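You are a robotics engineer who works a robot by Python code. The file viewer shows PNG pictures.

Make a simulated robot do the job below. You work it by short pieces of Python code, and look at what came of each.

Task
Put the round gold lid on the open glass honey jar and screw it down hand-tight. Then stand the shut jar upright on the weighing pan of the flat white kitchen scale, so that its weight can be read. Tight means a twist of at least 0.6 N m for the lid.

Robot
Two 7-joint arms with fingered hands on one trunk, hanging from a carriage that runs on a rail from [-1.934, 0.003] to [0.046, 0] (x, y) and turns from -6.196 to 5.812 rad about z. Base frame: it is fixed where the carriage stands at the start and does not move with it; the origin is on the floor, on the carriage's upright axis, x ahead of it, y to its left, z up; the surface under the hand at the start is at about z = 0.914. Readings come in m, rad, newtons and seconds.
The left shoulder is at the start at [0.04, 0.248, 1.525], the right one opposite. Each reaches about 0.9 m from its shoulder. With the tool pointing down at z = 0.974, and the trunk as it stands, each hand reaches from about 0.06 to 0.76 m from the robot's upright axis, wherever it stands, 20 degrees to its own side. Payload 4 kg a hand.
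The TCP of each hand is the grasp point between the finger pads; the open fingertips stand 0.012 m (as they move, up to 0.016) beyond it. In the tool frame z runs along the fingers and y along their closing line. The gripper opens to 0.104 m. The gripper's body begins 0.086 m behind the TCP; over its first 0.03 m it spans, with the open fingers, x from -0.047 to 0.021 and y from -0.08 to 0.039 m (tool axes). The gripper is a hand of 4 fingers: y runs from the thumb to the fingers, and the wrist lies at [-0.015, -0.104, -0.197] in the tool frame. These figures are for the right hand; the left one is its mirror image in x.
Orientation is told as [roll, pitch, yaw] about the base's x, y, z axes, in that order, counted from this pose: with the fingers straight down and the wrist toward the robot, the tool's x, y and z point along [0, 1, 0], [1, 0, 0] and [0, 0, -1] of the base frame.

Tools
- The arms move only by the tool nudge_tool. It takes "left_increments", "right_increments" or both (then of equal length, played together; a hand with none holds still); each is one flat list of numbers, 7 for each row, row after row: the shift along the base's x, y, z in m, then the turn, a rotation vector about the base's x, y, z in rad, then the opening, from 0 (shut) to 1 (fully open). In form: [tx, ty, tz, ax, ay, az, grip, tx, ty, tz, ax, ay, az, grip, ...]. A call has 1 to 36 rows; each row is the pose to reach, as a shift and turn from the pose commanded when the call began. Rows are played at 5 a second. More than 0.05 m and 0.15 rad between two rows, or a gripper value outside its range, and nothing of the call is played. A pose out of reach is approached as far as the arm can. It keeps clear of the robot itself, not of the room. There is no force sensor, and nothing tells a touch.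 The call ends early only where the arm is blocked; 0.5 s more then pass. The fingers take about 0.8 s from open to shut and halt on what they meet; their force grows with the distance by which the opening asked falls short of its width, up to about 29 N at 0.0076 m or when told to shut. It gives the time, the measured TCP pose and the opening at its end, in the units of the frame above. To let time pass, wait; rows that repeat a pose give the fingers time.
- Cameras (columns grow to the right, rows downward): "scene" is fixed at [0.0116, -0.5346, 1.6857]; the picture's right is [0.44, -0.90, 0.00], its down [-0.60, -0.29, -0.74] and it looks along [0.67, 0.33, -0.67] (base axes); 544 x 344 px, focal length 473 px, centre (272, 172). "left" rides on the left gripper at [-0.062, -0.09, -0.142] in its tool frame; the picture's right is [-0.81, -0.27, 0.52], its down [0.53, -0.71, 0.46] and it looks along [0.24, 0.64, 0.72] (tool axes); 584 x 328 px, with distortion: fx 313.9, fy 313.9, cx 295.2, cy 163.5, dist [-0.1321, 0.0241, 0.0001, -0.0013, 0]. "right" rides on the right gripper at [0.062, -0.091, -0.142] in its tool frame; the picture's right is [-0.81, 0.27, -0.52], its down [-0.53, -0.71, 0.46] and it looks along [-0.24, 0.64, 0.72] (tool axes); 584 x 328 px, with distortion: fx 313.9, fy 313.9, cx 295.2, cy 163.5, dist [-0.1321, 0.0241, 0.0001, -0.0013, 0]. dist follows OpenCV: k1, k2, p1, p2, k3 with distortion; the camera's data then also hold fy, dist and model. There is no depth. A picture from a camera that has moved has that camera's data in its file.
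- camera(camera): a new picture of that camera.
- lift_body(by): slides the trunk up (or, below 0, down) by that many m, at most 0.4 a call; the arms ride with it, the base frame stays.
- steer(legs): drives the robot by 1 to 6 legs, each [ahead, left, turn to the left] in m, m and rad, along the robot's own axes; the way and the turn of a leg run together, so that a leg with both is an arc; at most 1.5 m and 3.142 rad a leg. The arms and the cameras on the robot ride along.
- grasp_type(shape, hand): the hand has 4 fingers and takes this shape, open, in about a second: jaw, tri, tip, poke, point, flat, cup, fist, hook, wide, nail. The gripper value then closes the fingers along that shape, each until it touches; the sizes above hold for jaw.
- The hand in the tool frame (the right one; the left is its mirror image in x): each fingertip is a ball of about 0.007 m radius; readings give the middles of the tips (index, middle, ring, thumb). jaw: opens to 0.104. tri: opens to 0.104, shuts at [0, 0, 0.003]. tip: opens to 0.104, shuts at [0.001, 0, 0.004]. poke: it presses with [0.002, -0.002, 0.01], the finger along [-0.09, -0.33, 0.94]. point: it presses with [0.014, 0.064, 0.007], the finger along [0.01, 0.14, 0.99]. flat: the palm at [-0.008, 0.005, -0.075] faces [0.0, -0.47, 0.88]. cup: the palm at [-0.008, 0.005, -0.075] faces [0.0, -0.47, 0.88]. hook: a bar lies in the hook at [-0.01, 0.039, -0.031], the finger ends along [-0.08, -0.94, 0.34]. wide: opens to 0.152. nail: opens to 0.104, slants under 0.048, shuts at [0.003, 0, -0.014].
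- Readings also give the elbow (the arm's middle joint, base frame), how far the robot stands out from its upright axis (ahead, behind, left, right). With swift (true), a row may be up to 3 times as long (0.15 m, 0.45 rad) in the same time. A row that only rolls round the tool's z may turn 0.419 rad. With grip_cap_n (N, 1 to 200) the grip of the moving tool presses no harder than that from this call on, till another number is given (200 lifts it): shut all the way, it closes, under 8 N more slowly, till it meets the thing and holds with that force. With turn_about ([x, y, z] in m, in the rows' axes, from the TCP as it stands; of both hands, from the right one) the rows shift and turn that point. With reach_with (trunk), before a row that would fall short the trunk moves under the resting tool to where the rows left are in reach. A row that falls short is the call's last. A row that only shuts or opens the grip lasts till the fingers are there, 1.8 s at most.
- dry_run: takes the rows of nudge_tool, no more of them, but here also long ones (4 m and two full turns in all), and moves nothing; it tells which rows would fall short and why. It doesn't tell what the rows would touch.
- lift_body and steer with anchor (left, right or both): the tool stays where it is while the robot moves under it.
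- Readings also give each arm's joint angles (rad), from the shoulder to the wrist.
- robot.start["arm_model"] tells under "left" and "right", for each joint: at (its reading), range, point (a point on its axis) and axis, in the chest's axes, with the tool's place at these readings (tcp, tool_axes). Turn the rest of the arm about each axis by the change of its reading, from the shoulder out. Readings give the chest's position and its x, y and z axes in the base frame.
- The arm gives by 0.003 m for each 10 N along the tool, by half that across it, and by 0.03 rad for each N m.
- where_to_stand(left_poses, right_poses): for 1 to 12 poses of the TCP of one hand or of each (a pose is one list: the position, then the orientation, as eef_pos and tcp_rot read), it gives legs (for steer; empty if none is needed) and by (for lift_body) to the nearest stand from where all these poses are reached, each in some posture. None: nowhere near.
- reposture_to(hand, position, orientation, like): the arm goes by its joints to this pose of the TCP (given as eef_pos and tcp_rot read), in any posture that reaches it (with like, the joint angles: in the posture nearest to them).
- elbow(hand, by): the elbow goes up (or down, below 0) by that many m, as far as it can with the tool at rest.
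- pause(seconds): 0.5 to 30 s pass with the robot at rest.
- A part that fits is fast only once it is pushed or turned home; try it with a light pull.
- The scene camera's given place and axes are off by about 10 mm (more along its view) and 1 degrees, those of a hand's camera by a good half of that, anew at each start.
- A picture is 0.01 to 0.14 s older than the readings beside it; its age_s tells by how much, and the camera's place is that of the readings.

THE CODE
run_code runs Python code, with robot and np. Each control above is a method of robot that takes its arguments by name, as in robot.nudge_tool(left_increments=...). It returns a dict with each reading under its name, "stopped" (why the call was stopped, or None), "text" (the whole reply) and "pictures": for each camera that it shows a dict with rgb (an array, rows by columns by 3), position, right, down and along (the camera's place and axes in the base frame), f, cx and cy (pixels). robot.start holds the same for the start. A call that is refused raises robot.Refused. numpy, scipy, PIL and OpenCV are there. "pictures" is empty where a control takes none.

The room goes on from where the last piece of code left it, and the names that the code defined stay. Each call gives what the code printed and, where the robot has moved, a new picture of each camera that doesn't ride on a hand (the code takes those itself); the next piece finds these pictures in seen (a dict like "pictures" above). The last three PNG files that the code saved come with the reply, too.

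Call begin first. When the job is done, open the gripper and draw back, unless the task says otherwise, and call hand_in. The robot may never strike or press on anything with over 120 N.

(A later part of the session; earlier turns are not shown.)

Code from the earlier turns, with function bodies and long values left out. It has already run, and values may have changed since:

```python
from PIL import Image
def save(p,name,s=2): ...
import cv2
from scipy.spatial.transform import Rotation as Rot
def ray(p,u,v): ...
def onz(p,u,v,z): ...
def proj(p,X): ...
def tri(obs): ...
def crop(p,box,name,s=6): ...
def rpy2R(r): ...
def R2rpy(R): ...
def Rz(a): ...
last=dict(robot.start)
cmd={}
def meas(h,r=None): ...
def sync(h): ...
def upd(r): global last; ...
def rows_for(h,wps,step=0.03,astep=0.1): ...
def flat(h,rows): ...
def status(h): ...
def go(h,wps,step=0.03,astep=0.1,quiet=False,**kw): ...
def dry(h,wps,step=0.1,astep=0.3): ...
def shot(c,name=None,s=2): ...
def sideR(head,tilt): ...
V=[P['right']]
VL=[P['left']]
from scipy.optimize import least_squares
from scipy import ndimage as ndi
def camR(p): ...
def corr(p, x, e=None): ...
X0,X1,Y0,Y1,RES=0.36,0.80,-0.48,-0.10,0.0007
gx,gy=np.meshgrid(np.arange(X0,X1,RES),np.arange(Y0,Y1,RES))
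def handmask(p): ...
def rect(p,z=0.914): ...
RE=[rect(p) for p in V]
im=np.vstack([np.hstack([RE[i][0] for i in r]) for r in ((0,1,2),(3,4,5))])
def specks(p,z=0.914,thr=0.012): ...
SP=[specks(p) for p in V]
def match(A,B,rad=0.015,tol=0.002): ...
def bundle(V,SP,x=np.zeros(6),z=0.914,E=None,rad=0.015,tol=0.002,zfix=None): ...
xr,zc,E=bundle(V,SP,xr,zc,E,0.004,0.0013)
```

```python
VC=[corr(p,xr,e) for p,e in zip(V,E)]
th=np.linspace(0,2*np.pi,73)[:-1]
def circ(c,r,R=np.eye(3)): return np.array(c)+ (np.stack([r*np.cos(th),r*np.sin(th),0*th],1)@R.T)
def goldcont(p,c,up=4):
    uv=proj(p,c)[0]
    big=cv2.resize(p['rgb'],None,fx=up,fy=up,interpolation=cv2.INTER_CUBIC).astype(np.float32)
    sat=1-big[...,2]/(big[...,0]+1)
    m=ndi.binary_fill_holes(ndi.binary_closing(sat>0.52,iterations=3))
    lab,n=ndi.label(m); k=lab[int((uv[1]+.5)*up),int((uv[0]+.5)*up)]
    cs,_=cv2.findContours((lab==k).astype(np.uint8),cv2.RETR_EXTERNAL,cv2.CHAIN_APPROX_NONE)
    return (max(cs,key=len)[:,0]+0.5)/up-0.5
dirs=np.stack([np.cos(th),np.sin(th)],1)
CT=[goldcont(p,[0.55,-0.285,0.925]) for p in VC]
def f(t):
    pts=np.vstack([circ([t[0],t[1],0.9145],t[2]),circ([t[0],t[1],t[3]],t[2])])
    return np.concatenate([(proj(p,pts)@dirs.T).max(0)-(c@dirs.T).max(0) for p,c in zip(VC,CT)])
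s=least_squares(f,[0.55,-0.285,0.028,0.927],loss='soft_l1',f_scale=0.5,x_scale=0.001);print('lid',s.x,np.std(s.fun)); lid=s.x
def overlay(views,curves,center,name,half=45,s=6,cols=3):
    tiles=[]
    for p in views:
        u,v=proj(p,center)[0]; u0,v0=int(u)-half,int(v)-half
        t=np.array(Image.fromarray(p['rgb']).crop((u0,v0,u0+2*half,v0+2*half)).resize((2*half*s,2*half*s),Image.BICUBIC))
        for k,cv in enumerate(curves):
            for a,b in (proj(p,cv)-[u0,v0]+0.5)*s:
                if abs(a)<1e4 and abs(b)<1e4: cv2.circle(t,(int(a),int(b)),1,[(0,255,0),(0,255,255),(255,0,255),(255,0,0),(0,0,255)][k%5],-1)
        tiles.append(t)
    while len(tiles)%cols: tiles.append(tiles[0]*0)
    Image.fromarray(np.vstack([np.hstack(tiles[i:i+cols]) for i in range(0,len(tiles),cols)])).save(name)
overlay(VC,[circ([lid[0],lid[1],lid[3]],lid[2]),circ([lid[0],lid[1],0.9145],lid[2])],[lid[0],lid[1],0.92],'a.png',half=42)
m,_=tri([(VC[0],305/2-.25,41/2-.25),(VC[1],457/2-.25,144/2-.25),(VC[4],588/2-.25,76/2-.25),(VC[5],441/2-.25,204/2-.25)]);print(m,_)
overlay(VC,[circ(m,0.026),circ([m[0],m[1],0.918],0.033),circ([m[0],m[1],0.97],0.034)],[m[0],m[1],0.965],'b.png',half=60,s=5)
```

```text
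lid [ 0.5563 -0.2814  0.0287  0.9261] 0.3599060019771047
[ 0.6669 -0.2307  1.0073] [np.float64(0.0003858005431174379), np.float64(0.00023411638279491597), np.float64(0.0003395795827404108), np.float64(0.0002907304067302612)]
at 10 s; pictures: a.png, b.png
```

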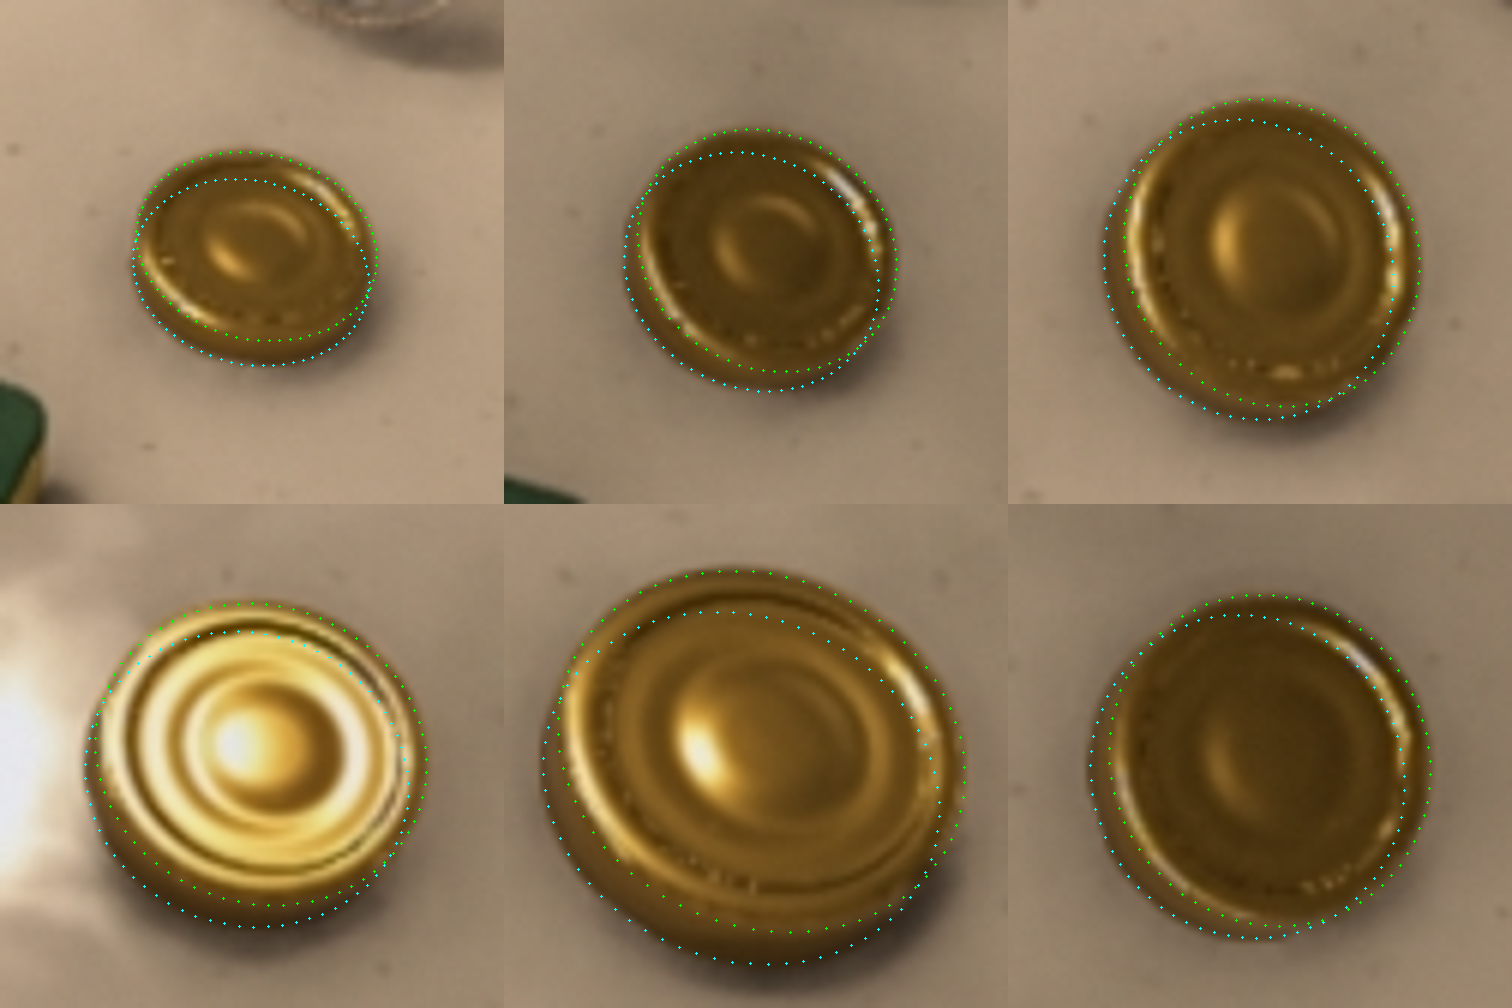

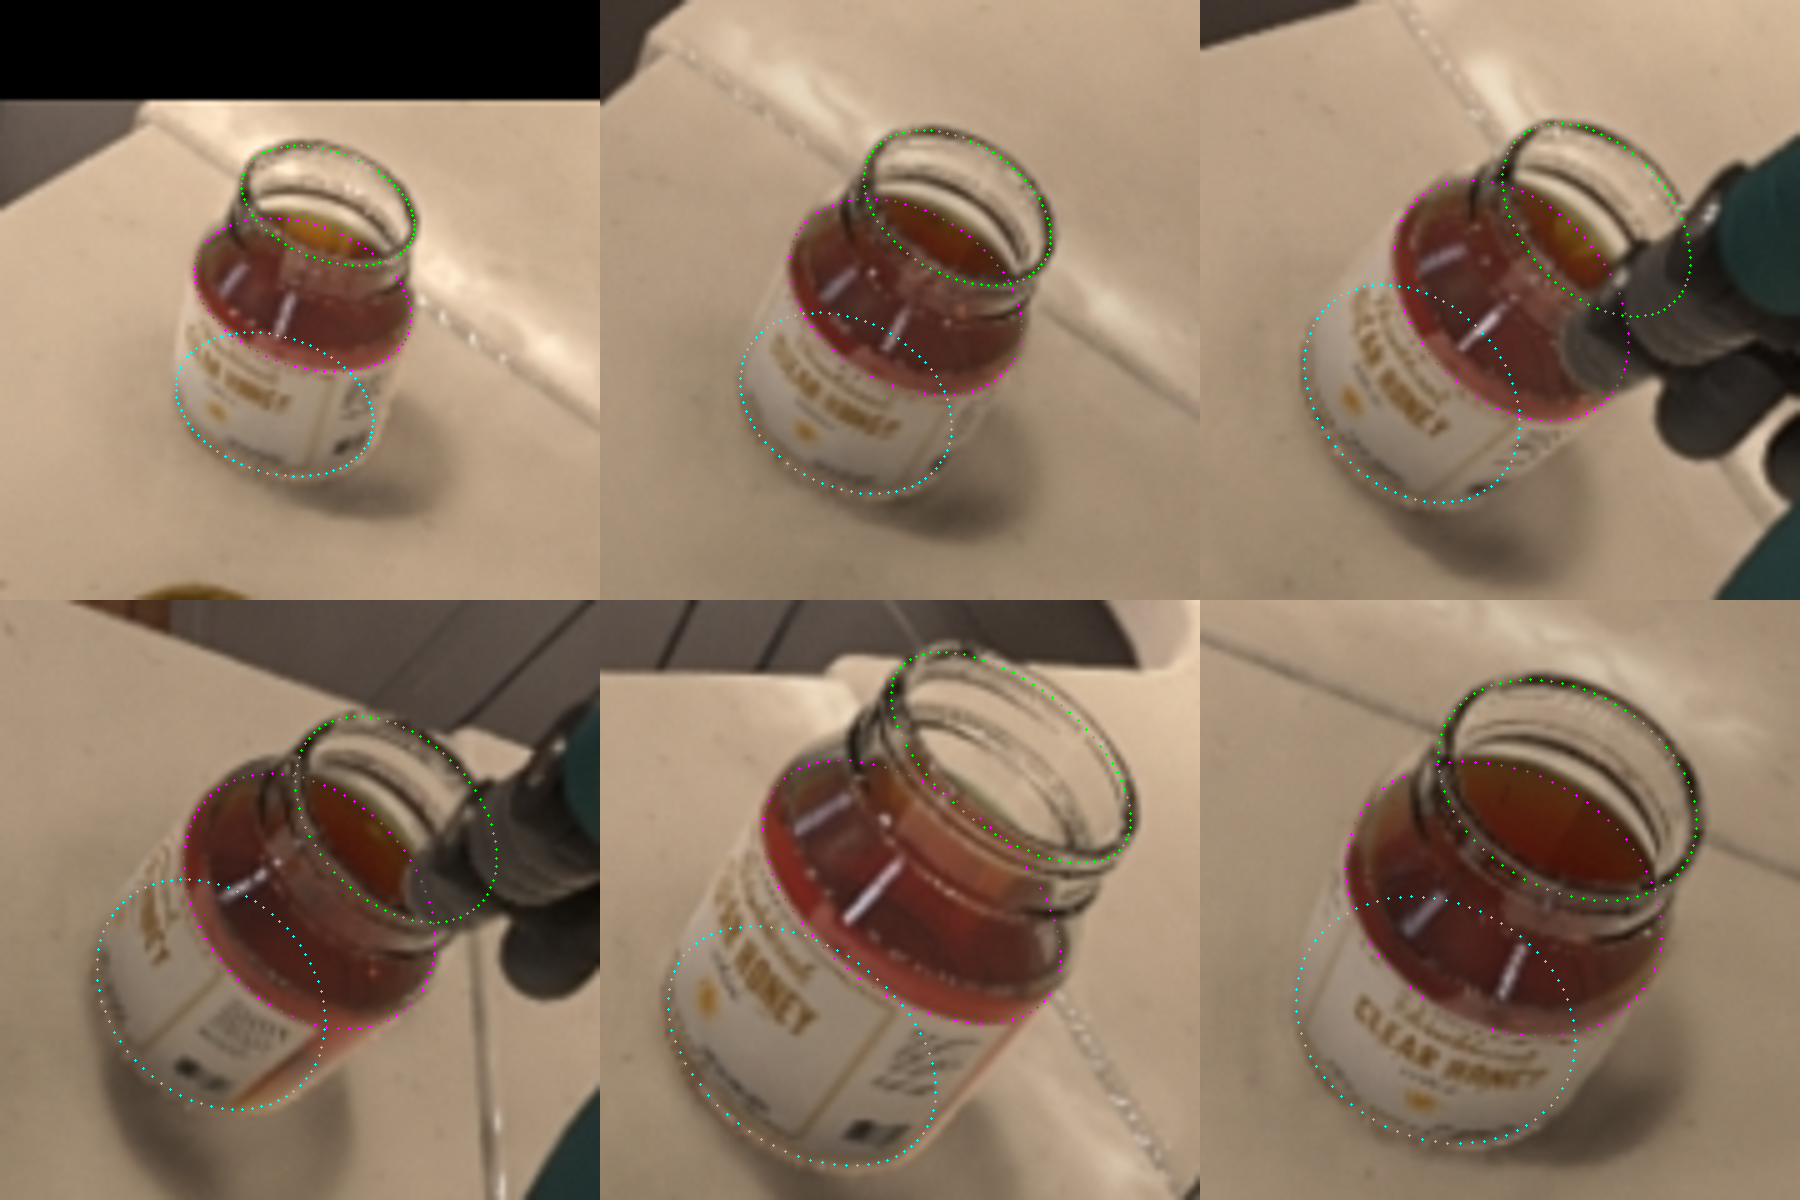

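```python
AM=robot.start['arm_model']
def rodr(a,t):
    K=np.array([[0,-a[2],a[1]],[a[2],0,-a[0]],[-a[1],a[0],0]]); return np.eye(3)+np.sin(t)*K+(1-np.cos(t))*K@K
def fk(h,q):
    m=AM[h]; R=np.eye(3); t=np.zeros(3); pts=[];axs=[]
    for i in range(7):
        a=np.array(m['axis'][i]);a=a/np.linalg.norm(a); p=np.array(m['point'][i])
        pts.append(R@p+t);axs.append(R@a)
        Ri=rodr(a,q[i]-m['at'][i]); t=t+R@(p-Ri@p); R=R@Ri
    return R@np.array(m['tcp'])+t,R@np.array(m['tool_axes']).T,np.array(pts),np.array(axs)
def ik(h,p,R,st,q0,it=80):
    # st=(x,heading,chest z)
    Rb=Rz(st[1]); o=np.array([st[0],0,st[2]]); pl=Rb.T@(np.array(p)-o); Rl=Rb.T@R
    rg=np.array(AM[h]['range']); q=np.array(q0,float)
    for k in range(it):
        t,RR,pts,axs=fk(h,q); e=np.r_[pl-t,0.3*Rot.from_matrix(Rl@RR.T).as_rotvec()]
        if np.linalg.norm(e)<2e-4: break
        J=np.vstack([np.cross(axs,t-pts).T,0.3*axs.T])
        dq=J.T@np.linalg.solve(J@J.T+0.0008*np.eye(6),e); dq*=min(1,0.3/np.abs(dq).max())
        q=np.clip(q+dq,rg[:,0]+0.06,rg[:,1]-0.06)
    return np.linalg.norm(e),q,pts@Rb.T+o
print(fk('right',last['right_joint angles'])[0]+last['chest position'],last['right_eef_pos'])
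for J in ([0.667,-0.231],[0.58,-0.21]):
 for st in [(0.04,-0.3,1.40),(0.04,-0.3,1.33),(0.04,-0.15,1.33),(0.04,-0.45,1.40)]:
    print('J',J,'st',st)
    for head,tilt in [(-1.2,0.3),(-1.57,0.3),(-1.57,0.5),(-1.9,0.3)]:
        e,q,pts=ik('left',J+[0.956],sideR(head,tilt),st,[0.5,0.3,-0.5,1.2,0,0,0])
        print('   L',head,tilt,round(e,3),q.round(2),'elb',pts[3].round(2),'wr',pts[5].round(2))
    q=np.array([0.5,0.6,0,1.3,0.7,-1,-0.5]);ok=[]
    for y in np.arange(2.0,-1.6,-0.2):
        e,q,pts=ik('right',J+[1.008],rpy2R([0,0,y]),st,q)
        if e<0.001: ok.append((round(float(y),1),round(float(pts[3][2]),2)))
    print('   R',ok)
```

```text
[ 0.5192 -0.271   1.0901] [0.5206, -0.2707, 1.089]
J [0.667, -0.231] st (0.04, -0.3, 1.4)
   L -1.2 0.3 0.001 [ 0.24 -0.34 -0.07  1.05  0.52 -0.    0.54] elb [0.22 0.09 1.11] wr [ 0.5  -0.09  1.  ]
   L -1.57 0.3 0.0 [ 0.68  0.24 -1.17  0.94  1.22  0.18  0.97] elb [0.37 0.21 1.16] wr [ 0.56 -0.04  1.  ]
   L -1.57 0.5 0.0 [ 0.38 -0.07 -0.33  1.07  0.73 -0.35  0.53] elb [0.28 0.15 1.11] wr [ 0.56 -0.05  1.04]
   L -1.9 0.3 0.0 [ 0.68  0.01 -0.53  0.53  2.07 -0.64 -0.54] elb [0.36 0.15 1.17] wr [ 0.63 -0.01  1.  ]
   R []
J [0.667, -0.231] st (0.04, -0.3, 1.33)
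   L -1.2 0.3 0.009 [ 0.18 -0.34 -0.13  1.31 -0.2  -0.22  1.26] elb [0.2  0.09 1.04] wr [ 0.5  -0.08  1.  ]
   L -1.57 0.3 0.0 [ 0.39  0.06 -0.48  1.22  0.92 -0.28  0.67] elb [0.29 0.19 1.04] wr [ 0.56 -0.04  1.  ]
   L -1.57 0.5 0.0 [ 0.33 -0.14 -0.22  1.3   0.49 -0.57  0.66] elb [0.26 0.14 1.04] wr [ 0.56 -0.05  1.04]
   L -1.9 0.3 0.0 [ 0.66  0.21 -0.76  0.95  1.98 -0.47 -0.12] elb [0.37 0.21 1.09] wr [ 0.63 -0.01  1.  ]
   R []
J [0.667, -0.231] st (0.04, -0.15, 1.33)
   L -1.2 0.3 0.025 [ 0.27 -0.34 -0.27  1.14 -0.32 -0.18  1.43] elb [0.21 0.11 1.05] wr [ 0.5  -0.07  0.99]
   L -1.57 0.3 0.0 [ 0.54 -0.02 -0.67  1.02  1.19 -0.22  0.48] elb [0.3  0.19 1.06] wr [ 0.56 -0.04  1.  ]
   L -1.57 0.5 0.0 [ 0.44 -0.22 -0.35  1.11  0.56 -0.52  0.6 ] elb [0.26 0.14 1.06] wr [ 0.56 -0.05  1.04]
   L -1.9 0.3 0.0 [ 0.77 -0.05 -0.72  0.63  1.98 -0.6  -0.29] elb [0.35 0.17 1.11] wr [ 0.63 -0.01  1.  ]
   R [(1.8, 1.27)]
J [0.667, -0.231] st (0.04, -0.45, 1.4)
   L -1.2 0.3 0.0 [ 0.15 -0.33  0.08  1.22  0.51 -0.05  0.52] elb [0.21 0.08 1.1 ] wr [ 0.5  -0.09  1.  ]
   L -1.57 0.3 0.0 [ 0.4   0.32 -0.72  1.14  1.08  0.04  0.83] elb [0.35 0.22 1.12] wr [ 0.56 -0.04  1.  ]
   L -1.57 0.5 0.0 [ 0.25 -0.01 -0.17  1.25  0.64 -0.4   0.59] elb [0.28 0.15 1.09] wr [ 0.56 -0.05  1.04]
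   L -1.9 0.3 0.0 [ 1.05  0.42 -1.93  0.87  1.09  0.54  1.72] elb [0.47 0.19 1.24] wr [ 0.63 -0.01  1.  ]
   R []
J [0.58, -0.21] st (0.04, -0.3, 1.4)
   L -1.2 0.3 0.023 [-0.08 -0.34 -0.14  1.38  0.37 -0.05  0.62] elb [0.12 0.12 1.09] wr [ 0.42 -0.05  0.99]
   L -1.57 0.3 0.0 [ 0.18  0.15 -0.59  1.34  0.95 -0.1   0.65] elb [0.24 0.23 1.09] wr [ 0.48 -0.02  1.  ]
   L -1.57 0.5 0.0 [ 0.06 -0.13 -0.26  1.44  0.53 -0.45  0.55] elb [0.18 0.16 1.08] wr [ 0.48 -0.03  1.04]
   L -1.9 0.3 0.0 [ 0.37  0.23 -0.68  1.15  1.93 -0.42 -0.23] elb [0.3  0.24 1.11] wr [0.54 0.01 1.  ]
   R [(2.0, 1.25), (1.8, 1.23), (1.6, 1.21), (1.4, 1.19), (1.2, 1.18), (1.0, 1.16), (0.8, 1.15), (0.6, 1.15), (0.4, 1.14), (0.2, 1.13), (0.0, 1.12), (-0.2, 1.12), (-0.4, 1.12), (-0.6, 1.12), (-0.8, 1.12), (-1.0, 1.13), (-1.2, 1.14), (-1.4, 1.15)]
J [0.58, -0.21] st (0.04, -0.3, 1.33)
   L -1.2 0.3 0.005 [-0.12 -0.34 -0.24  1.61 -0.28 -0.25  1.3 ] elb [0.11 0.12 1.03] wr [ 0.41 -0.07  1.  ]
   L -1.57 0.3 0.0 [ 0.07 -0.01 -0.36  1.57  0.69 -0.39  0.7 ] elb [0.2  0.2  1.01] wr [ 0.48 -0.02  1.  ]
   L -1.57 0.5 0.0 [ 0.04 -0.2  -0.22  1.64  0.38 -0.65  0.65] elb [0.17 0.15 1.01] wr [ 0.48 -0.03  1.04]
   L -1.9 0.3 0.0 [ 0.44  0.38 -0.81  1.4   1.66 -0.32  0.25] elb [0.33 0.28 1.06] wr [0.54 0.01 1.  ]
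   R [(2.0, 1.19), (1.8, 1.17), (1.6, 1.15), (1.4, 1.14), (1.2, 1.12), (1.0, 1.11), (0.8, 1.1), (0.6, 1.09), (0.4, 1.09), (0.2, 1.08), (0.0, 1.07), (-0.2, 1.07), (-0.4, 1.07), (-0.6, 1.07), (-0.8, 1.07), (-1.0, 1.08), (-1.2, 1.09), (-1.4, 1.09)]
J [0.58, -0.21] st (0.04, -0.15, 1.33)
   L -1.2 0.3 0.008 [-0.05 -0.34 -0.36  1.49 -0.3  -0.24  1.34] elb [0.11 0.12 1.03] wr [ 0.41 -0.06  1.  ]
   L -1.57 0.3 0.0 [ 0.18 -0.05 -0.5   1.43  0.76 -0.37  0.65] elb [0.2  0.2  1.02] wr [ 0.48 -0.02  1.  ]
   L -1.57 0.5 0.0 [ 0.12 -0.23 -0.35  1.51  0.4  -0.63  0.63] elb [0.17 0.15 1.02] wr [ 0.48 -0.03  1.04]
   L -1.9 0.3 0.0 [ 0.51  0.19 -0.84  1.23  1.69 -0.43  0.13] elb [0.3  0.25 1.06] wr [0.54 0.01 1.  ]
   R [(2.0, 1.16), (1.8, 1.14), (1.6, 1.13), (1.4, 1.12), (1.2, 1.11), (1.0, 1.1), (0.8, 1.09), (0.6, 1.08), (0.4, 1.07), (0.2, 1.07), (0.0, 1.06), (-0.2, 1.06), (-0.4, 1.05), (-0.6, 1.05), (-0.8, 1.06), (-1.0, 1.06), (-1.2, 1.06), (-1.4, 1.07)]
J [0.58, -0.21] st (0.04, -0.45, 1.4)
   L -1.2 0.3 0.019 [-0.14 -0.34 -0.02  1.5   0.38 -0.05  0.62] elb [0.12 0.11 1.09] wr [ 0.42 -0.06  0.99]
   L -1.57 0.3 0.0 [ 0.03  0.18 -0.39  1.47  0.85 -0.13  0.69] elb [0.24 0.23 1.08] wr [ 0.48 -0.02  1.  ]
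   L -1.57 0.5 0.0 [-0.04 -0.11 -0.13  1.57  0.51 -0.46  0.57] elb [0.18 0.16 1.08] wr [ 0.48 -0.03  1.04]
   L -1.9 0.3 0.0 [ 0.79  0.64 -1.56  1.31  1.17  0.34  1.26] elb [0.44 0.27 1.2 ] wr [0.54 0.01 1.  ]
   R []
at 10 s; pictures: none, as the robot has not moved
```

```python
dry('right',[([0.45,-0.33,1.2],rpy2R([0,0,0.5]),None),([0.36,-0.42,1.22],rpy2R([0,0,1.9]),None)])
go('right',[([0.45,-0.33,1.2],rpy2R([0,0,0.5]),None),([0.36,-0.42,1.22],rpy2R([0,0,1.9]),None)])
p=shot('right','v1.png'); print(last['right_elbow'],last['right_joint angles'])
q=corr(p,xr)
for uv in [(0,0),(0,327),(292,0),(240,327)]: print(uv,onz(q,*uv,0.914))
```

```text
8 every row is in reach
right fingertips at the last pose, as now bent (base frame): [[0.336, -0.367, 1.217], [0.352, -0.361, 1.216], [0.368, -0.355, 1.22], [0.38, -0.476, 1.218]]
right t 15.2 pos [ 0.3611 -0.4203  1.2202] rpy [-0.001 -0.005  1.904] w 0.1038 dp [ 0.0011 -0.0003  0.0002] drot [0.005 0.001 0.004]
[0.0555, -0.5466, 1.3888] [-0.096, 1.145, 0.115, 1.801, 1.812, -1.752, -1.644]
(0, 0) [-0.1775 -0.3453  0.914 ]
(0, 327) [ 0.2594 -0.5761  0.914 ]
(292, 0) [-0.0354  0.3653  0.914 ]
(240, 327) [ 0.4591 -0.3834  0.914 ]
at 15 s; pictures: scene, v1.png
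```

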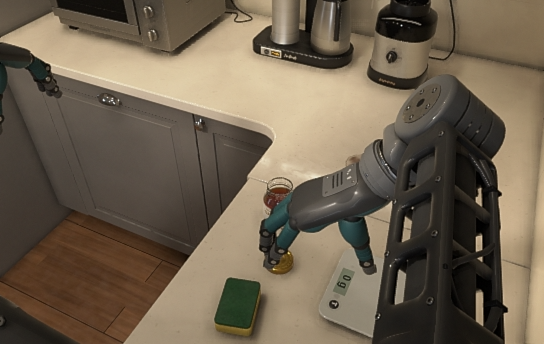

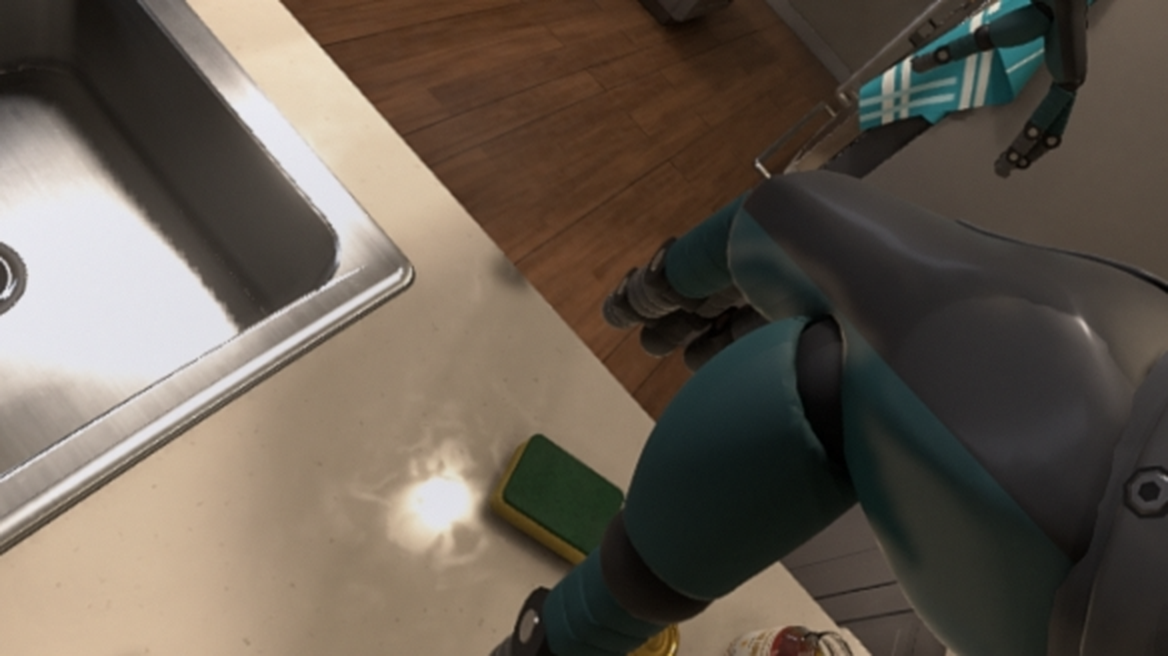

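```python
go('right',[([0.45,-0.42,1.22],rpy2R([0,0,0.8]),None)])
print(last['right_elbow'])
wp=[([0.45,0.05,1.27],rpy2R([0,0,-1.2]),None),([0.36,-0.05,1.28],sideR(-2.0,0.7),None),([0.27,-0.05,1.28],sideR(-2.7,0.25),None)]
dry('left',wp)
```

```text
right t 17.8 pos [ 0.4513 -0.42    1.2203] rpy [ 0.002 -0.004  0.798] w 0.1038 dp [0.0013 0.     0.0003] drot [ 0.004 -0.001 -0.002]
[0.0424, -0.5343, 1.3708]
12 every row is in reach
left fingertips at the last pose, as now bent (base frame): [[0.291, -0.105, 1.285], [0.294, -0.104, 1.269], [0.302, -0.102, 1.253], [0.243, 0.002, 1.28]]
at 18 s; pictures: scene
```

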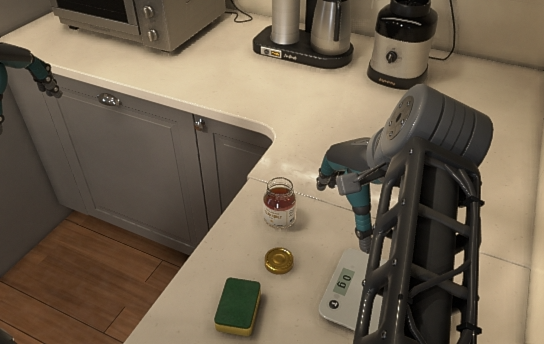

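```python
go('left',wp)
p=shot('left','v1.png'); print(last['left_elbow'],last['left_joint angles']); PT=p
```

```text
left t 25.1 pos [ 0.271  -0.0495  1.2809] rpy [-1.324 -0.001 -1.125] w 0.1037 dp [0.001  0.0005 0.0009] drot [-0.002  0.002  0.004]
[0.112, 0.3064, 1.2128] [0.148, 0.222, -0.49, 1.936, 1.632, -1.539, 0.241]
at 25 s; pictures: scene, v1.png
```

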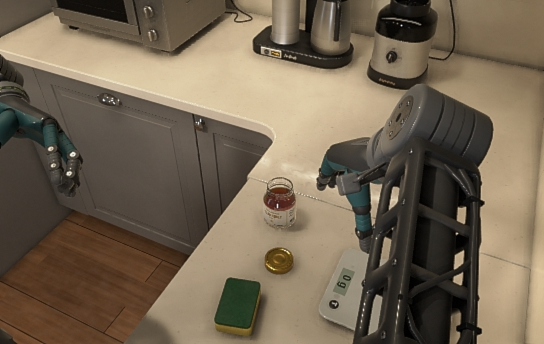

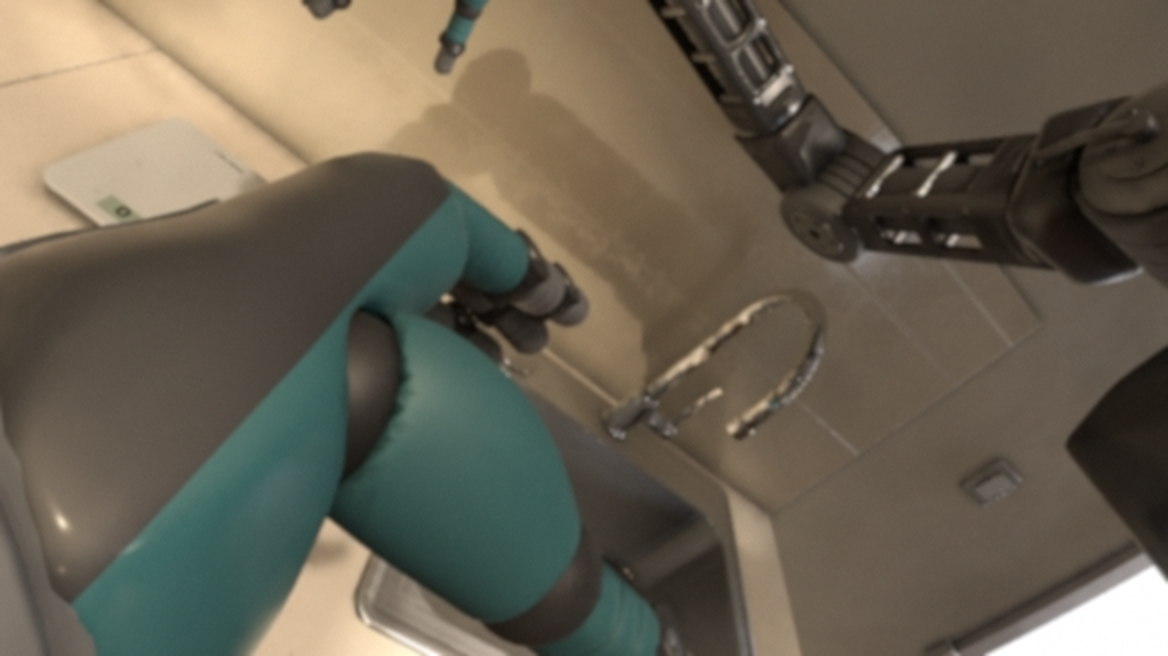

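```python
b=onz(PT,612/2,430/2,0.92);print('tap base',b)
def onx(p,u,v,x):
    o,d=ray(p,u,v); return o+d*(x-o[0])/d[0]
for uv in [(760,303),(810,305),(818,345),(735,432)]: print(uv,onx(PT,uv[0]/2,uv[1]/2,b[0]))
print('trunk corner',[onx(PT,1068/2,445/2,x) for x in (0.1,0.05,0)])
print('wall',onz(PT,160/2,50/2,0.914),onz(PT,775/2,513/2,0.914))
for J in ([0.667,-0.231],[0.57,-0.21]):
 for st in [(0.04,-0.2,1.38),(0.04,-0.25,1.40)]:
    print('J',J,'st',st)
    for head,tilt in [(-1.45,0.35),(-1.57,0.35),(-1.7,0.35)]:
        e,q,pts=ik('left',J+[0.956],sideR(head,tilt),st,[0.5,0.3,-0.5,1.2,0,0,0])
        print('   L',head,tilt,round(e,3),q.round(2),'elb',pts[3].round(2),'wr',pts[5].round(2))
    q=np.array([0.5,0.6,0,1.3,0.7,-1,-0.5]);ok=[]
    for y in np.arange(2.0,-1.6,-0.4):
        e,q,pts=ik('right',J+[1.008],rpy2R([0,0,y]),st,q)
        if e<0.001: print('   R',round(y,1),q.round(2),pts[3].round(2))
```

```text
tap base [-0.0517 -0.6332  0.92  ]
(760, 303) [-0.0517 -0.6399  1.207 ]
(810, 305) [-0.0517 -0.5576  1.2646]
(818, 345) [-0.0517 -0.4844  1.2526]
(735, 432) [-0.0517 -0.4506  1.1269]
trunk corner [array([ 0.1   , -0.0995,  1.3777]), array([ 0.05  , -0.1375,  1.3782]), array([ 0.    , -0.1755,  1.3786])]
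wall [ 0.7582 -0.7303  0.914 ] [-0.4669 -0.738   0.914 ]
J [0.667, -0.231] st (0.04, -0.2, 1.38)
   L -1.45 0.35 0.0 [ 0.41 -0.12 -0.47  0.98  0.84 -0.16  0.58] elb [0.27 0.15 1.1 ] wr [ 0.54 -0.05  1.01]
   L -1.57 0.35 0.0 [ 0.58  0.05 -0.81  0.92  1.6  -0.1   0.18] elb [0.32 0.19 1.12] wr [ 0.56 -0.04  1.01]
   L -1.7 0.35 0.0 [ 0.6  -0.01 -0.67  0.8   1.83 -0.33 -0.19] elb [0.32 0.17 1.13] wr [ 0.59 -0.03  1.01]
J [0.667, -0.231] st (0.04, -0.25, 1.4)
   L -1.45 0.35 0.0 [ 0.42 -0.05 -0.53  0.96  0.91 -0.08  0.6 ] elb [0.28 0.16 1.12] wr [ 0.54 -0.05  1.01]
   L -1.57 0.35 0.0 [ 0.72  0.19 -1.22  0.9   1.34  0.13  0.84] elb [0.36 0.21 1.16] wr [ 0.56 -0.04  1.01]
   L -1.7 0.35 0.0 [ 0.56  0.01 -0.6   0.79  1.89 -0.34 -0.31] elb [0.33 0.17 1.14] wr [ 0.59 -0.03  1.01]
J [0.57, -0.21] st (0.04, -0.2, 1.38)
   L -1.45 0.35 0.0 [ 0.03 -0.18 -0.35  1.41  0.58 -0.29  0.58] elb [0.15 0.16 1.06] wr [ 0.44 -0.03  1.01]
   L -1.57 0.35 0.0 [ 0.14 -0.01 -0.5   1.37  0.79 -0.29  0.59] elb [0.2  0.2  1.06] wr [ 0.47 -0.02  1.01]
   L -1.7 0.35 0.0 [ 0.31  0.16 -0.72  1.32  1.14 -0.24  0.5 ] elb [0.25 0.24 1.08] wr [ 0.49 -0.01  1.01]
   R 2.0 [ 0.89  0.22 -0.7   0.99  1.3  -1.77 -1.69] [ 0.28 -0.36  1.2 ]
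   R 1.6 [ 0.76  0.31 -0.61  1.23  1.25 -1.59 -1.3 ] [ 0.24 -0.38  1.17]
   R 1.2 [ 0.62  0.37 -0.56  1.44  1.12 -1.41 -0.9 ] [ 0.21 -0.39  1.14]
   R 0.8 [ 0.51  0.39 -0.54  1.62  0.88 -1.29 -0.46] [ 0.18 -0.39  1.13]
   R 0.4 [ 0.43  0.36 -0.53  1.74  0.55 -1.27 -0.01] [ 0.16 -0.38  1.11]
   R 0.0 [ 0.38  0.27 -0.54  1.79  0.2  -1.37  0.4 ] [ 0.15 -0.35  1.1 ]
   R -0.4 [ 0.37  0.15 -0.55  1.77 -0.12 -1.53  0.74] [ 0.16 -0.31  1.09]
   R -0.8 [ 0.39  0.02 -0.55  1.67 -0.37 -1.7   1.04] [ 0.18 -0.27  1.09]
   R -1.2 [ 0.45 -0.12 -0.51  1.51 -0.55 -1.86  1.32] [ 0.2  -0.23  1.1 ]
J [0.57, -0.21] st (0.04, -0.25, 1.4)
   L -1.45 0.35 0.0 [ 0.03 -0.13 -0.35  1.38  0.63 -0.22  0.58] elb [0.16 0.17 1.08] wr [ 0.44 -0.03  1.01]
   L -1.57 0.35 0.0 [ 0.14  0.04 -0.51  1.35  0.84 -0.22  0.59] elb [0.21 0.21 1.08] wr [ 0.47 -0.02  1.01]
   L -1.7 0.35 0.0 [ 0.34  0.25 -0.82  1.3   1.26 -0.12  0.5 ] elb [0.28 0.26 1.11] wr [ 0.49 -0.01  1.01]
   R 2.0 [ 0.93  0.13 -0.74  0.84  1.27 -1.74 -1.77] [ 0.28 -0.34  1.23]
   R 1.6 [ 0.79  0.23 -0.66  1.11  1.24 -1.56 -1.37] [ 0.24 -0.37  1.19]
   R 1.2 [ 0.65  0.3  -0.61  1.35  1.11 -1.38 -0.96] [ 0.2  -0.38  1.17]
   R 0.8 [ 0.54  0.34 -0.59  1.53  0.87 -1.24 -0.51] [ 0.17 -0.38  1.15]
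   R 0.4 [ 0.45  0.31 -0.58  1.66  0.54 -1.22 -0.04] [ 0.15 -0.37  1.13]
   R 0.0 [ 0.39  0.22 -0.57  1.71  0.18 -1.31  0.37] [ 0.14 -0.34  1.11]
   R -0.4 [ 0.37  0.1  -0.58  1.69 -0.14 -1.46  0.72] [ 0.15 -0.3   1.11]
   R -0.8 [ 0.39 -0.04 -0.57  1.59 -0.4  -1.63  1.03] [ 0.17 -0.26  1.11]
   R -1.2 [ 0.44 -0.17 -0.52  1.42 -0.58 -1.79  1.33] [ 0.19 -0.22  1.13]
at 25 s; pictures: none, as the robot has not moved
```

```python
go('left',[([0.40,0.05,1.27],sideR(-2.0,0.35),None),([0.50,0.15,1.25],sideR(-1.35,0.35),None)])
go('right',[([0.54,-0.2,1.25],rpy2R([0,0,0.6]),None)])
print(last['right_elbow'],last['right_joint angles'],last['left_elbow'],last['left_joint angles'])
r=upd(robot.steer(legs=[[0.04,0,0],[0,0,-0.22]]));print(r['text'])
sync('left');sync('right')
```

```text
left t 28.8 pos [0.4994 0.149  1.2518] rpy [-1.221  0.001  0.223] w 0.1037 dp [-0.0006 -0.001   0.0018] drot [-0.     0.001  0.002]
right t 30.8 pos [ 0.5409 -0.2002  1.2488] rpy [-0.002  0.002  0.599] w 0.1038 dp [ 0.0009 -0.0002 -0.0012] drot [-0.003  0.001 -0.001]
[0.1913, -0.4516, 1.3187] [0.515, 0.716, -0.463, 1.95, 0.897, -1.356, 0.052] [0.0159, 0.3263, 1.207] [-0.173, 0.243, 0.066, 2.105, 1.058, -0.871, 0.592]
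clock: 32.5
left_eef_pos: [0.5607, 0.0389, 1.2527]
left_tcp_rot: [-1.218, 0.0, 0.006]
left_width: 0.1037
left_shape: jaw
left_fingertips: [[-0.0061, 0.0578, 0.0026], [0.0113, 0.0597, 0.0035], [0.0281, 0.0599, 0.0001], [0.0003, -0.0588, 0.0016]]
left_joint angles: [-0.173, 0.243, 0.066, 2.105, 1.058, -0.871, 0.592]
left_elbow: [0.1282, 0.3206, 1.2093]
right_eef_pos: [0.5253, -0.3101, 1.2497]
right_tcp_rot: [-0.002, -0.001, 0.385]
right_width: 0.1038
right_shape: jaw
right_fingertips: [[0.0059, 0.0583, 0.003], [-0.011, 0.0596, 0.0037], [-0.0282, 0.0589, 0.0006], [0.0001, -0.0586, 0.0022]]
right_joint angles: [0.513, 0.716, -0.461, 1.95, 0.897, -1.353, 0.051]
right_elbow: [0.1301, -0.4825, 1.3161]
trunk travel left (down, up): [-0.647, 0.116]
robot x, y, heading: [0.0412, -0.0013, -0.213]
stands out: [0.619, 0.094, 0.388, 0.533]
chest position: [0.0398, -0.0003, 1.5255]
chest axes: [[0.9769, -0.2135, 0.0], [0.2135, 0.9769, 0.0], [0.0, 0.0, 1.0]]
at 33 s; pictures: scene
```

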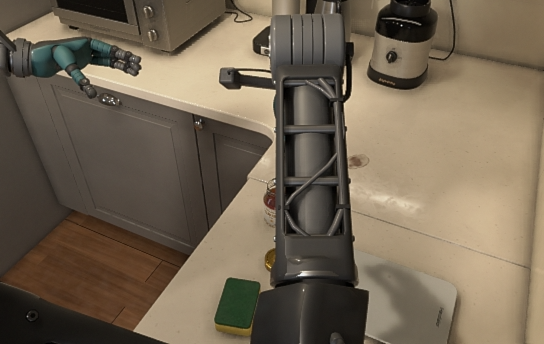

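```python
r=upd(robot.lift_body(by=-0.135));print(r['stopped'],r['chest position'],r['right_elbow'],r['left_elbow'])
sync('left');sync('right');status('left');status('right')
r=upd(robot.grasp_type(shape='tri',hand='right'));print(r['right_fingertips'],r['right_width'])
for g in (0.8,0.65,0.55,0.5):
    r=go('right',[(None,None,g)],quiet=True);print(g,r['right_width'],r['right_fingertips'])
p=shot('right','v1.png');p=shot('left','v2.png');VL.append(p)
```

```text
None [0.0393, -0.0002, 1.3905] [0.1291, -0.4791, 1.1815] [0.1261, 0.315, 1.0726]
left t 34.7 pos [0.5592 0.0391 1.1177] rpy [-1.218  0.     0.006] w 0.1037 dp [0. 0. 0.] drot [0. 0. 0.]
right t 34.7 pos [ 0.5253 -0.3104  1.1149] rpy [-0.002 -0.001  0.385] w 0.1038 dp [0. 0. 0.] drot [0. 0. 0.]
[[0.008, 0.0576, 0.0023], [-0.0092, 0.0593, 0.0041], [-0.0256, -0.0078, -0.05], [-0.0006, -0.0601, 0.0014]] 0.102
0.8 0.0831 [[0.0093, 0.0491, 0.0041], [-0.0087, 0.0487, 0.0039], [-0.0254, -0.0068, -0.0553], [-0.0004, -0.0505, 0.0024]]
0.65 0.067 [[0.0092, 0.0413, 0.004], [-0.0092, 0.0403, 0.0045], [-0.0254, -0.0068, -0.0553], [-0.0006, -0.0408, 0.0025]]
0.55 0.0569 [[0.0094, 0.0361, 0.0039], [-0.0092, 0.0349, 0.0032], [-0.0249, -0.0073, -0.0557], [-0.0003, -0.0368, 0.0032]]
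0.5 0.053 [[0.0087, 0.0346, 0.0038], [-0.0096, 0.0337, 0.0037], [-0.0256, -0.0066, -0.0553], [0.0, -0.0322, 0.0035]]
at 39 s; pictures: scene, v1.png, v2.png
```

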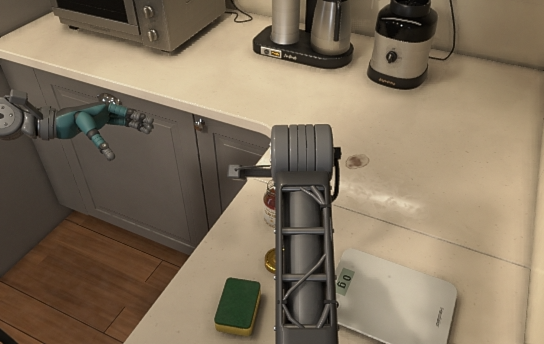

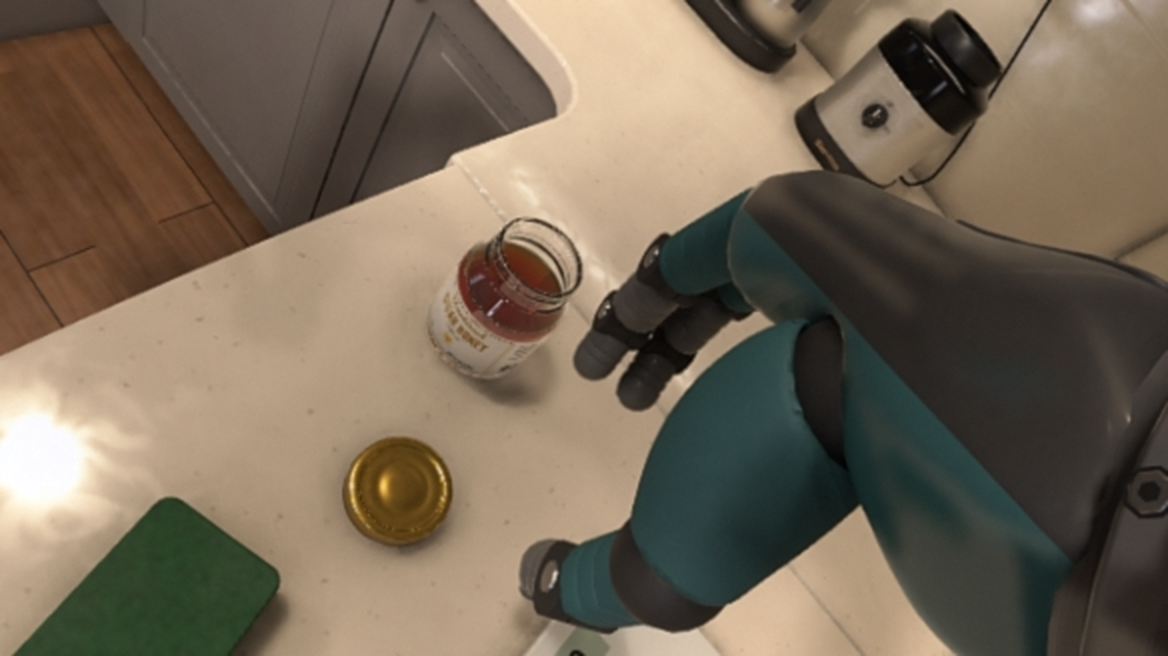

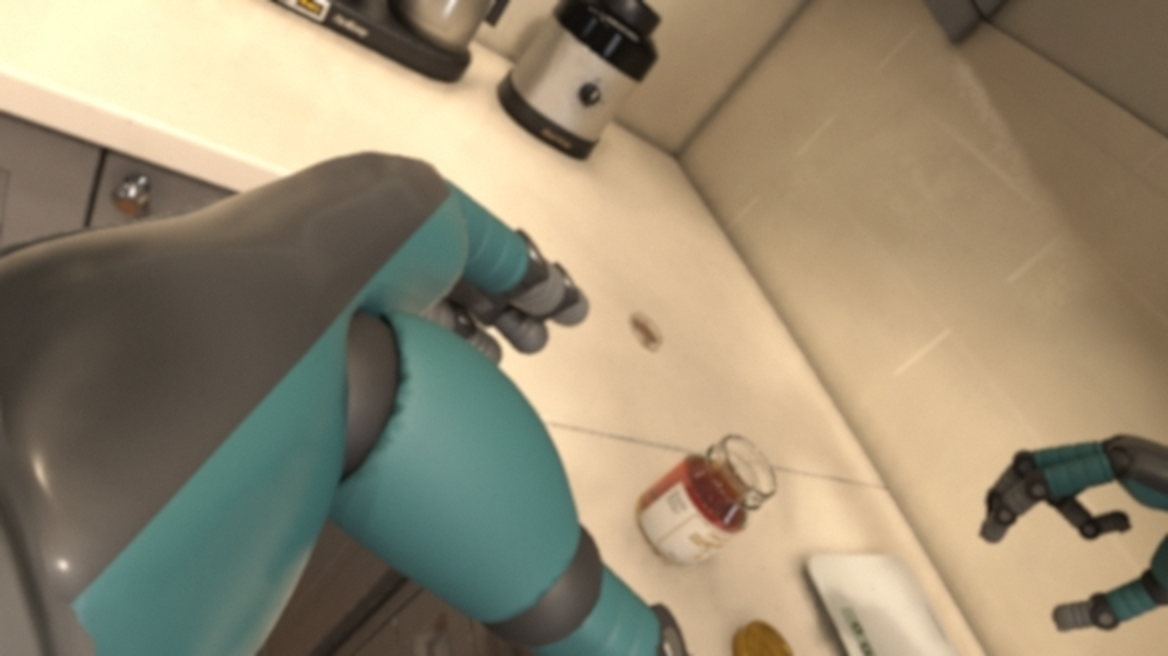

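```python
Rl=rpy2R([0,0,1.5])
wp=[([0.55,-0.29,1.10],Rl,0.8),([lid[0],lid[1],1.02],Rl,0.8),([lid[0],lid[1],0.965],Rl,0.8)]
dry('right',wp+[([lid[0],lid[1],0.9265],Rl,0.8)])
go('right',wp,step=0.025)
print(last['right_elbow'],last['right_joint angles'])
p=shot('right','v1.png');V.append(p)
def fitlid(p,c0):
    ct=goldcont(p,c0)
    def f(t):
        pts=np.vstack([circ([t[0],t[1],0.9145],t[2]),circ([t[0],t[1],lid[3]],t[2])])
        return (proj(p,pts)@dirs.T).max(0)-(ct@dirs.T).max(0)
    s=least_squares(f,[c0[0],c0[1],0.028],loss='soft_l1',f_scale=0.5,x_scale=0.001);return s.x,np.std(s.fun)
print(fitlid(corr(p,xr),[lid[0],lid[1],0.925]))
pl=shot('left','v2.png')
```

```text
7 every row is in reach
right fingertips at the last pose, as now bent (base frame): [[0.55, -0.247, 0.922], [0.568, -0.249, 0.922], [0.581, -0.29, 0.981], [0.555, -0.314, 0.923]]
right t 43.2 pos [ 0.5569 -0.2797  0.9643] rpy [0.    0.    1.498] w 0.0829 dp [ 0.0006  0.0017 -0.0007] drot [ 0.     0.    -0.002]
[0.2136, -0.4141, 1.1777] [0.721, 0.44, -0.679, 1.161, 1.36, -1.454, -1.389]
(array([ 0.5567, -0.2819,  0.0289]), np.float64(0.4071376554155645))
at 43 s; pictures: scene, v1.png, v2.png
```

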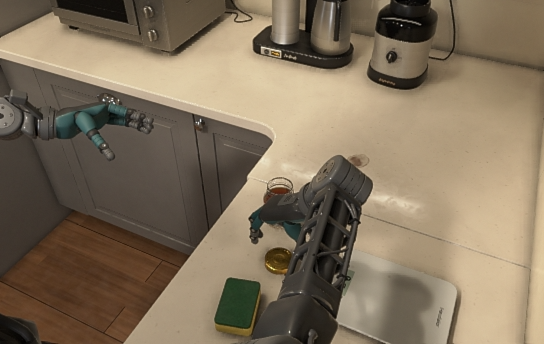

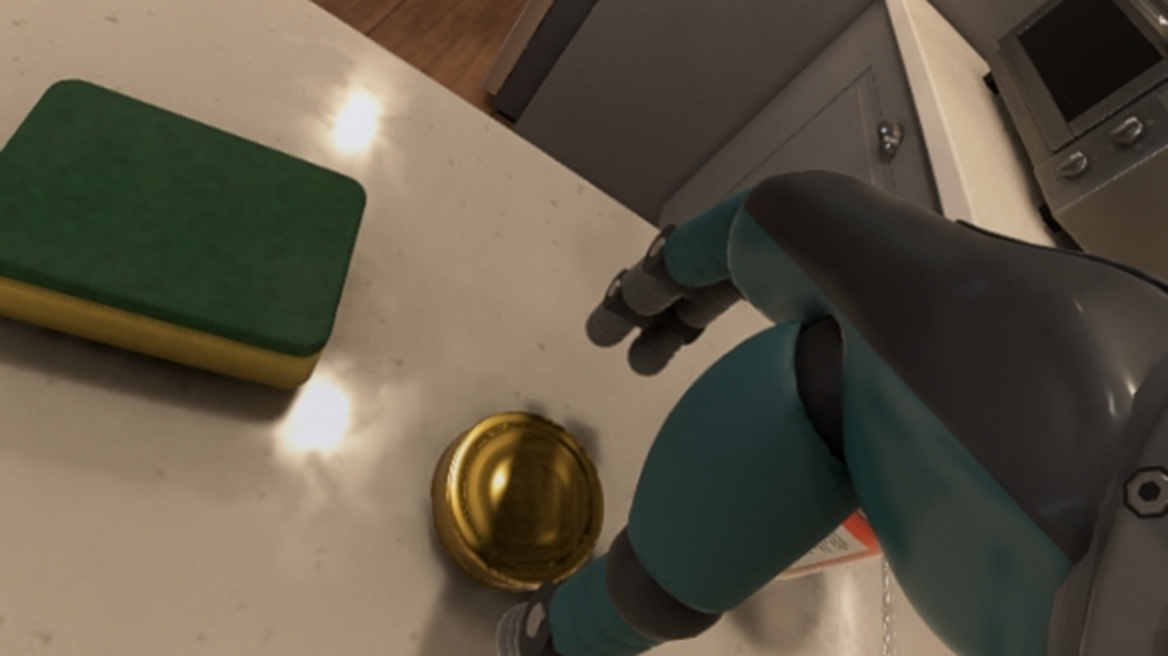

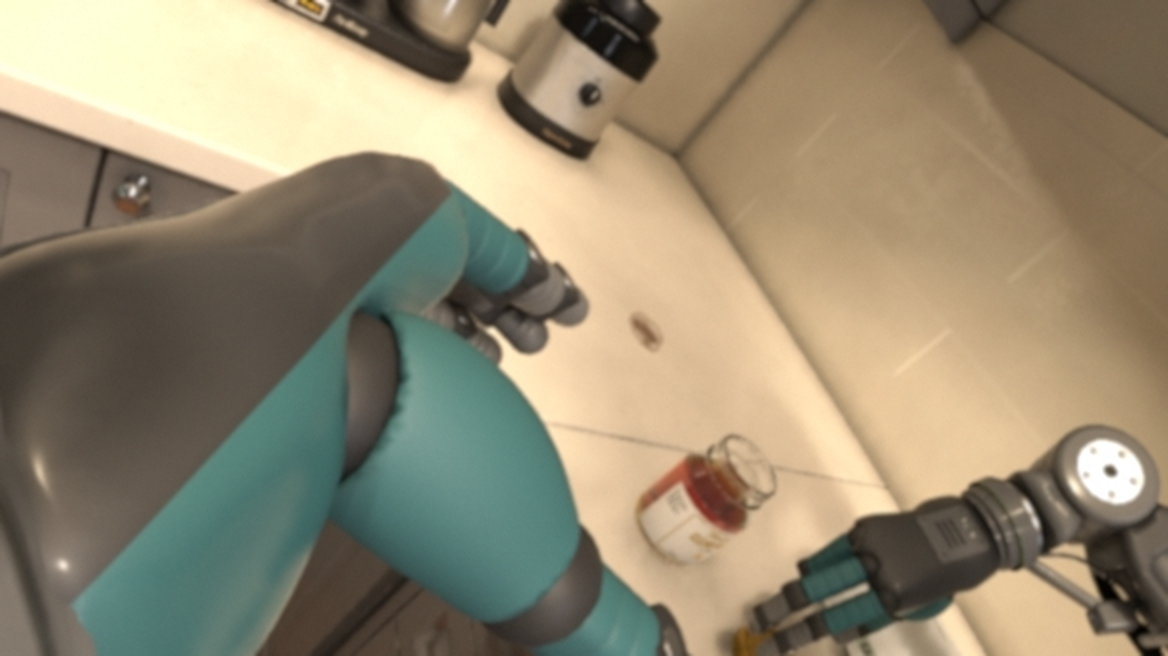

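```python
def tipsW(h):
    p,R=meas(h); return p+np.array(last[h+'_fingertips'])@R.T
def sph(p,c,r=0.007):
    d=np.array(c)-p['position'];d/=np.linalg.norm(d);a=np.cross(d,[0,0,1.]);a/=np.linalg.norm(a);b=np.cross(d,a)
    return circ(c,r,np.stack([a,b,d],1))[::3]
def settle(h,target,R=None,tol=0.0005,n=2):
    for i in range(n):
        p,Rm=meas(h); e=np.array(target)-p
        er=Rot.from_matrix(R@Rm.T).as_rotvec() if R is not None else np.zeros(3)
        if np.abs(e).max()<tol and np.abs(er).max()<0.004: break
        go(h,[(cmd[h][0]+e,Rot.from_rotvec(er).as_matrix()@cmd[h][1],None)],quiet=True)
    status(h)
go('right',[([0.5563,-0.2825,0.94],Rl,0.72),([0.5563,-0.2825,0.9285],Rl,0.72)],step=0.008)
settle('right',[0.5565,-0.2822,0.9268],Rl)
p=shot('right');q=corr(p,xr)
print(tipsW('right'))
overlay([q],[circ([lid[0],lid[1],lid[3]],lid[2])]+[sph(q,t) for t in tipsW('right')[[0,1,3]]],[lid[0],lid[1],0.925],'a.png',half=100,s=5,cols=1)
```

```text
right t 44.7 pos [ 0.5579 -0.2829  0.9266] rpy [-0.001  0.     1.497] w 0.0754 dp [ 0.0016 -0.0004 -0.0019] drot [-0.    -0.001 -0.003]
right t 45.7 pos [ 0.5576 -0.2819  0.9265] rpy [-0.001  0.     1.507] w 0.0754 dp [ 0.0017  0.     -0.0005] drot [-0.    -0.005  0.001]
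[[ 0.5511 -0.2376  0.9226]
 [ 0.5697 -0.2379  0.922 ]
 [ 0.5827 -0.2901  0.9818]
 [ 0.5545 -0.3269  0.924 ]]
at 46 s; pictures: scene, a.png
```

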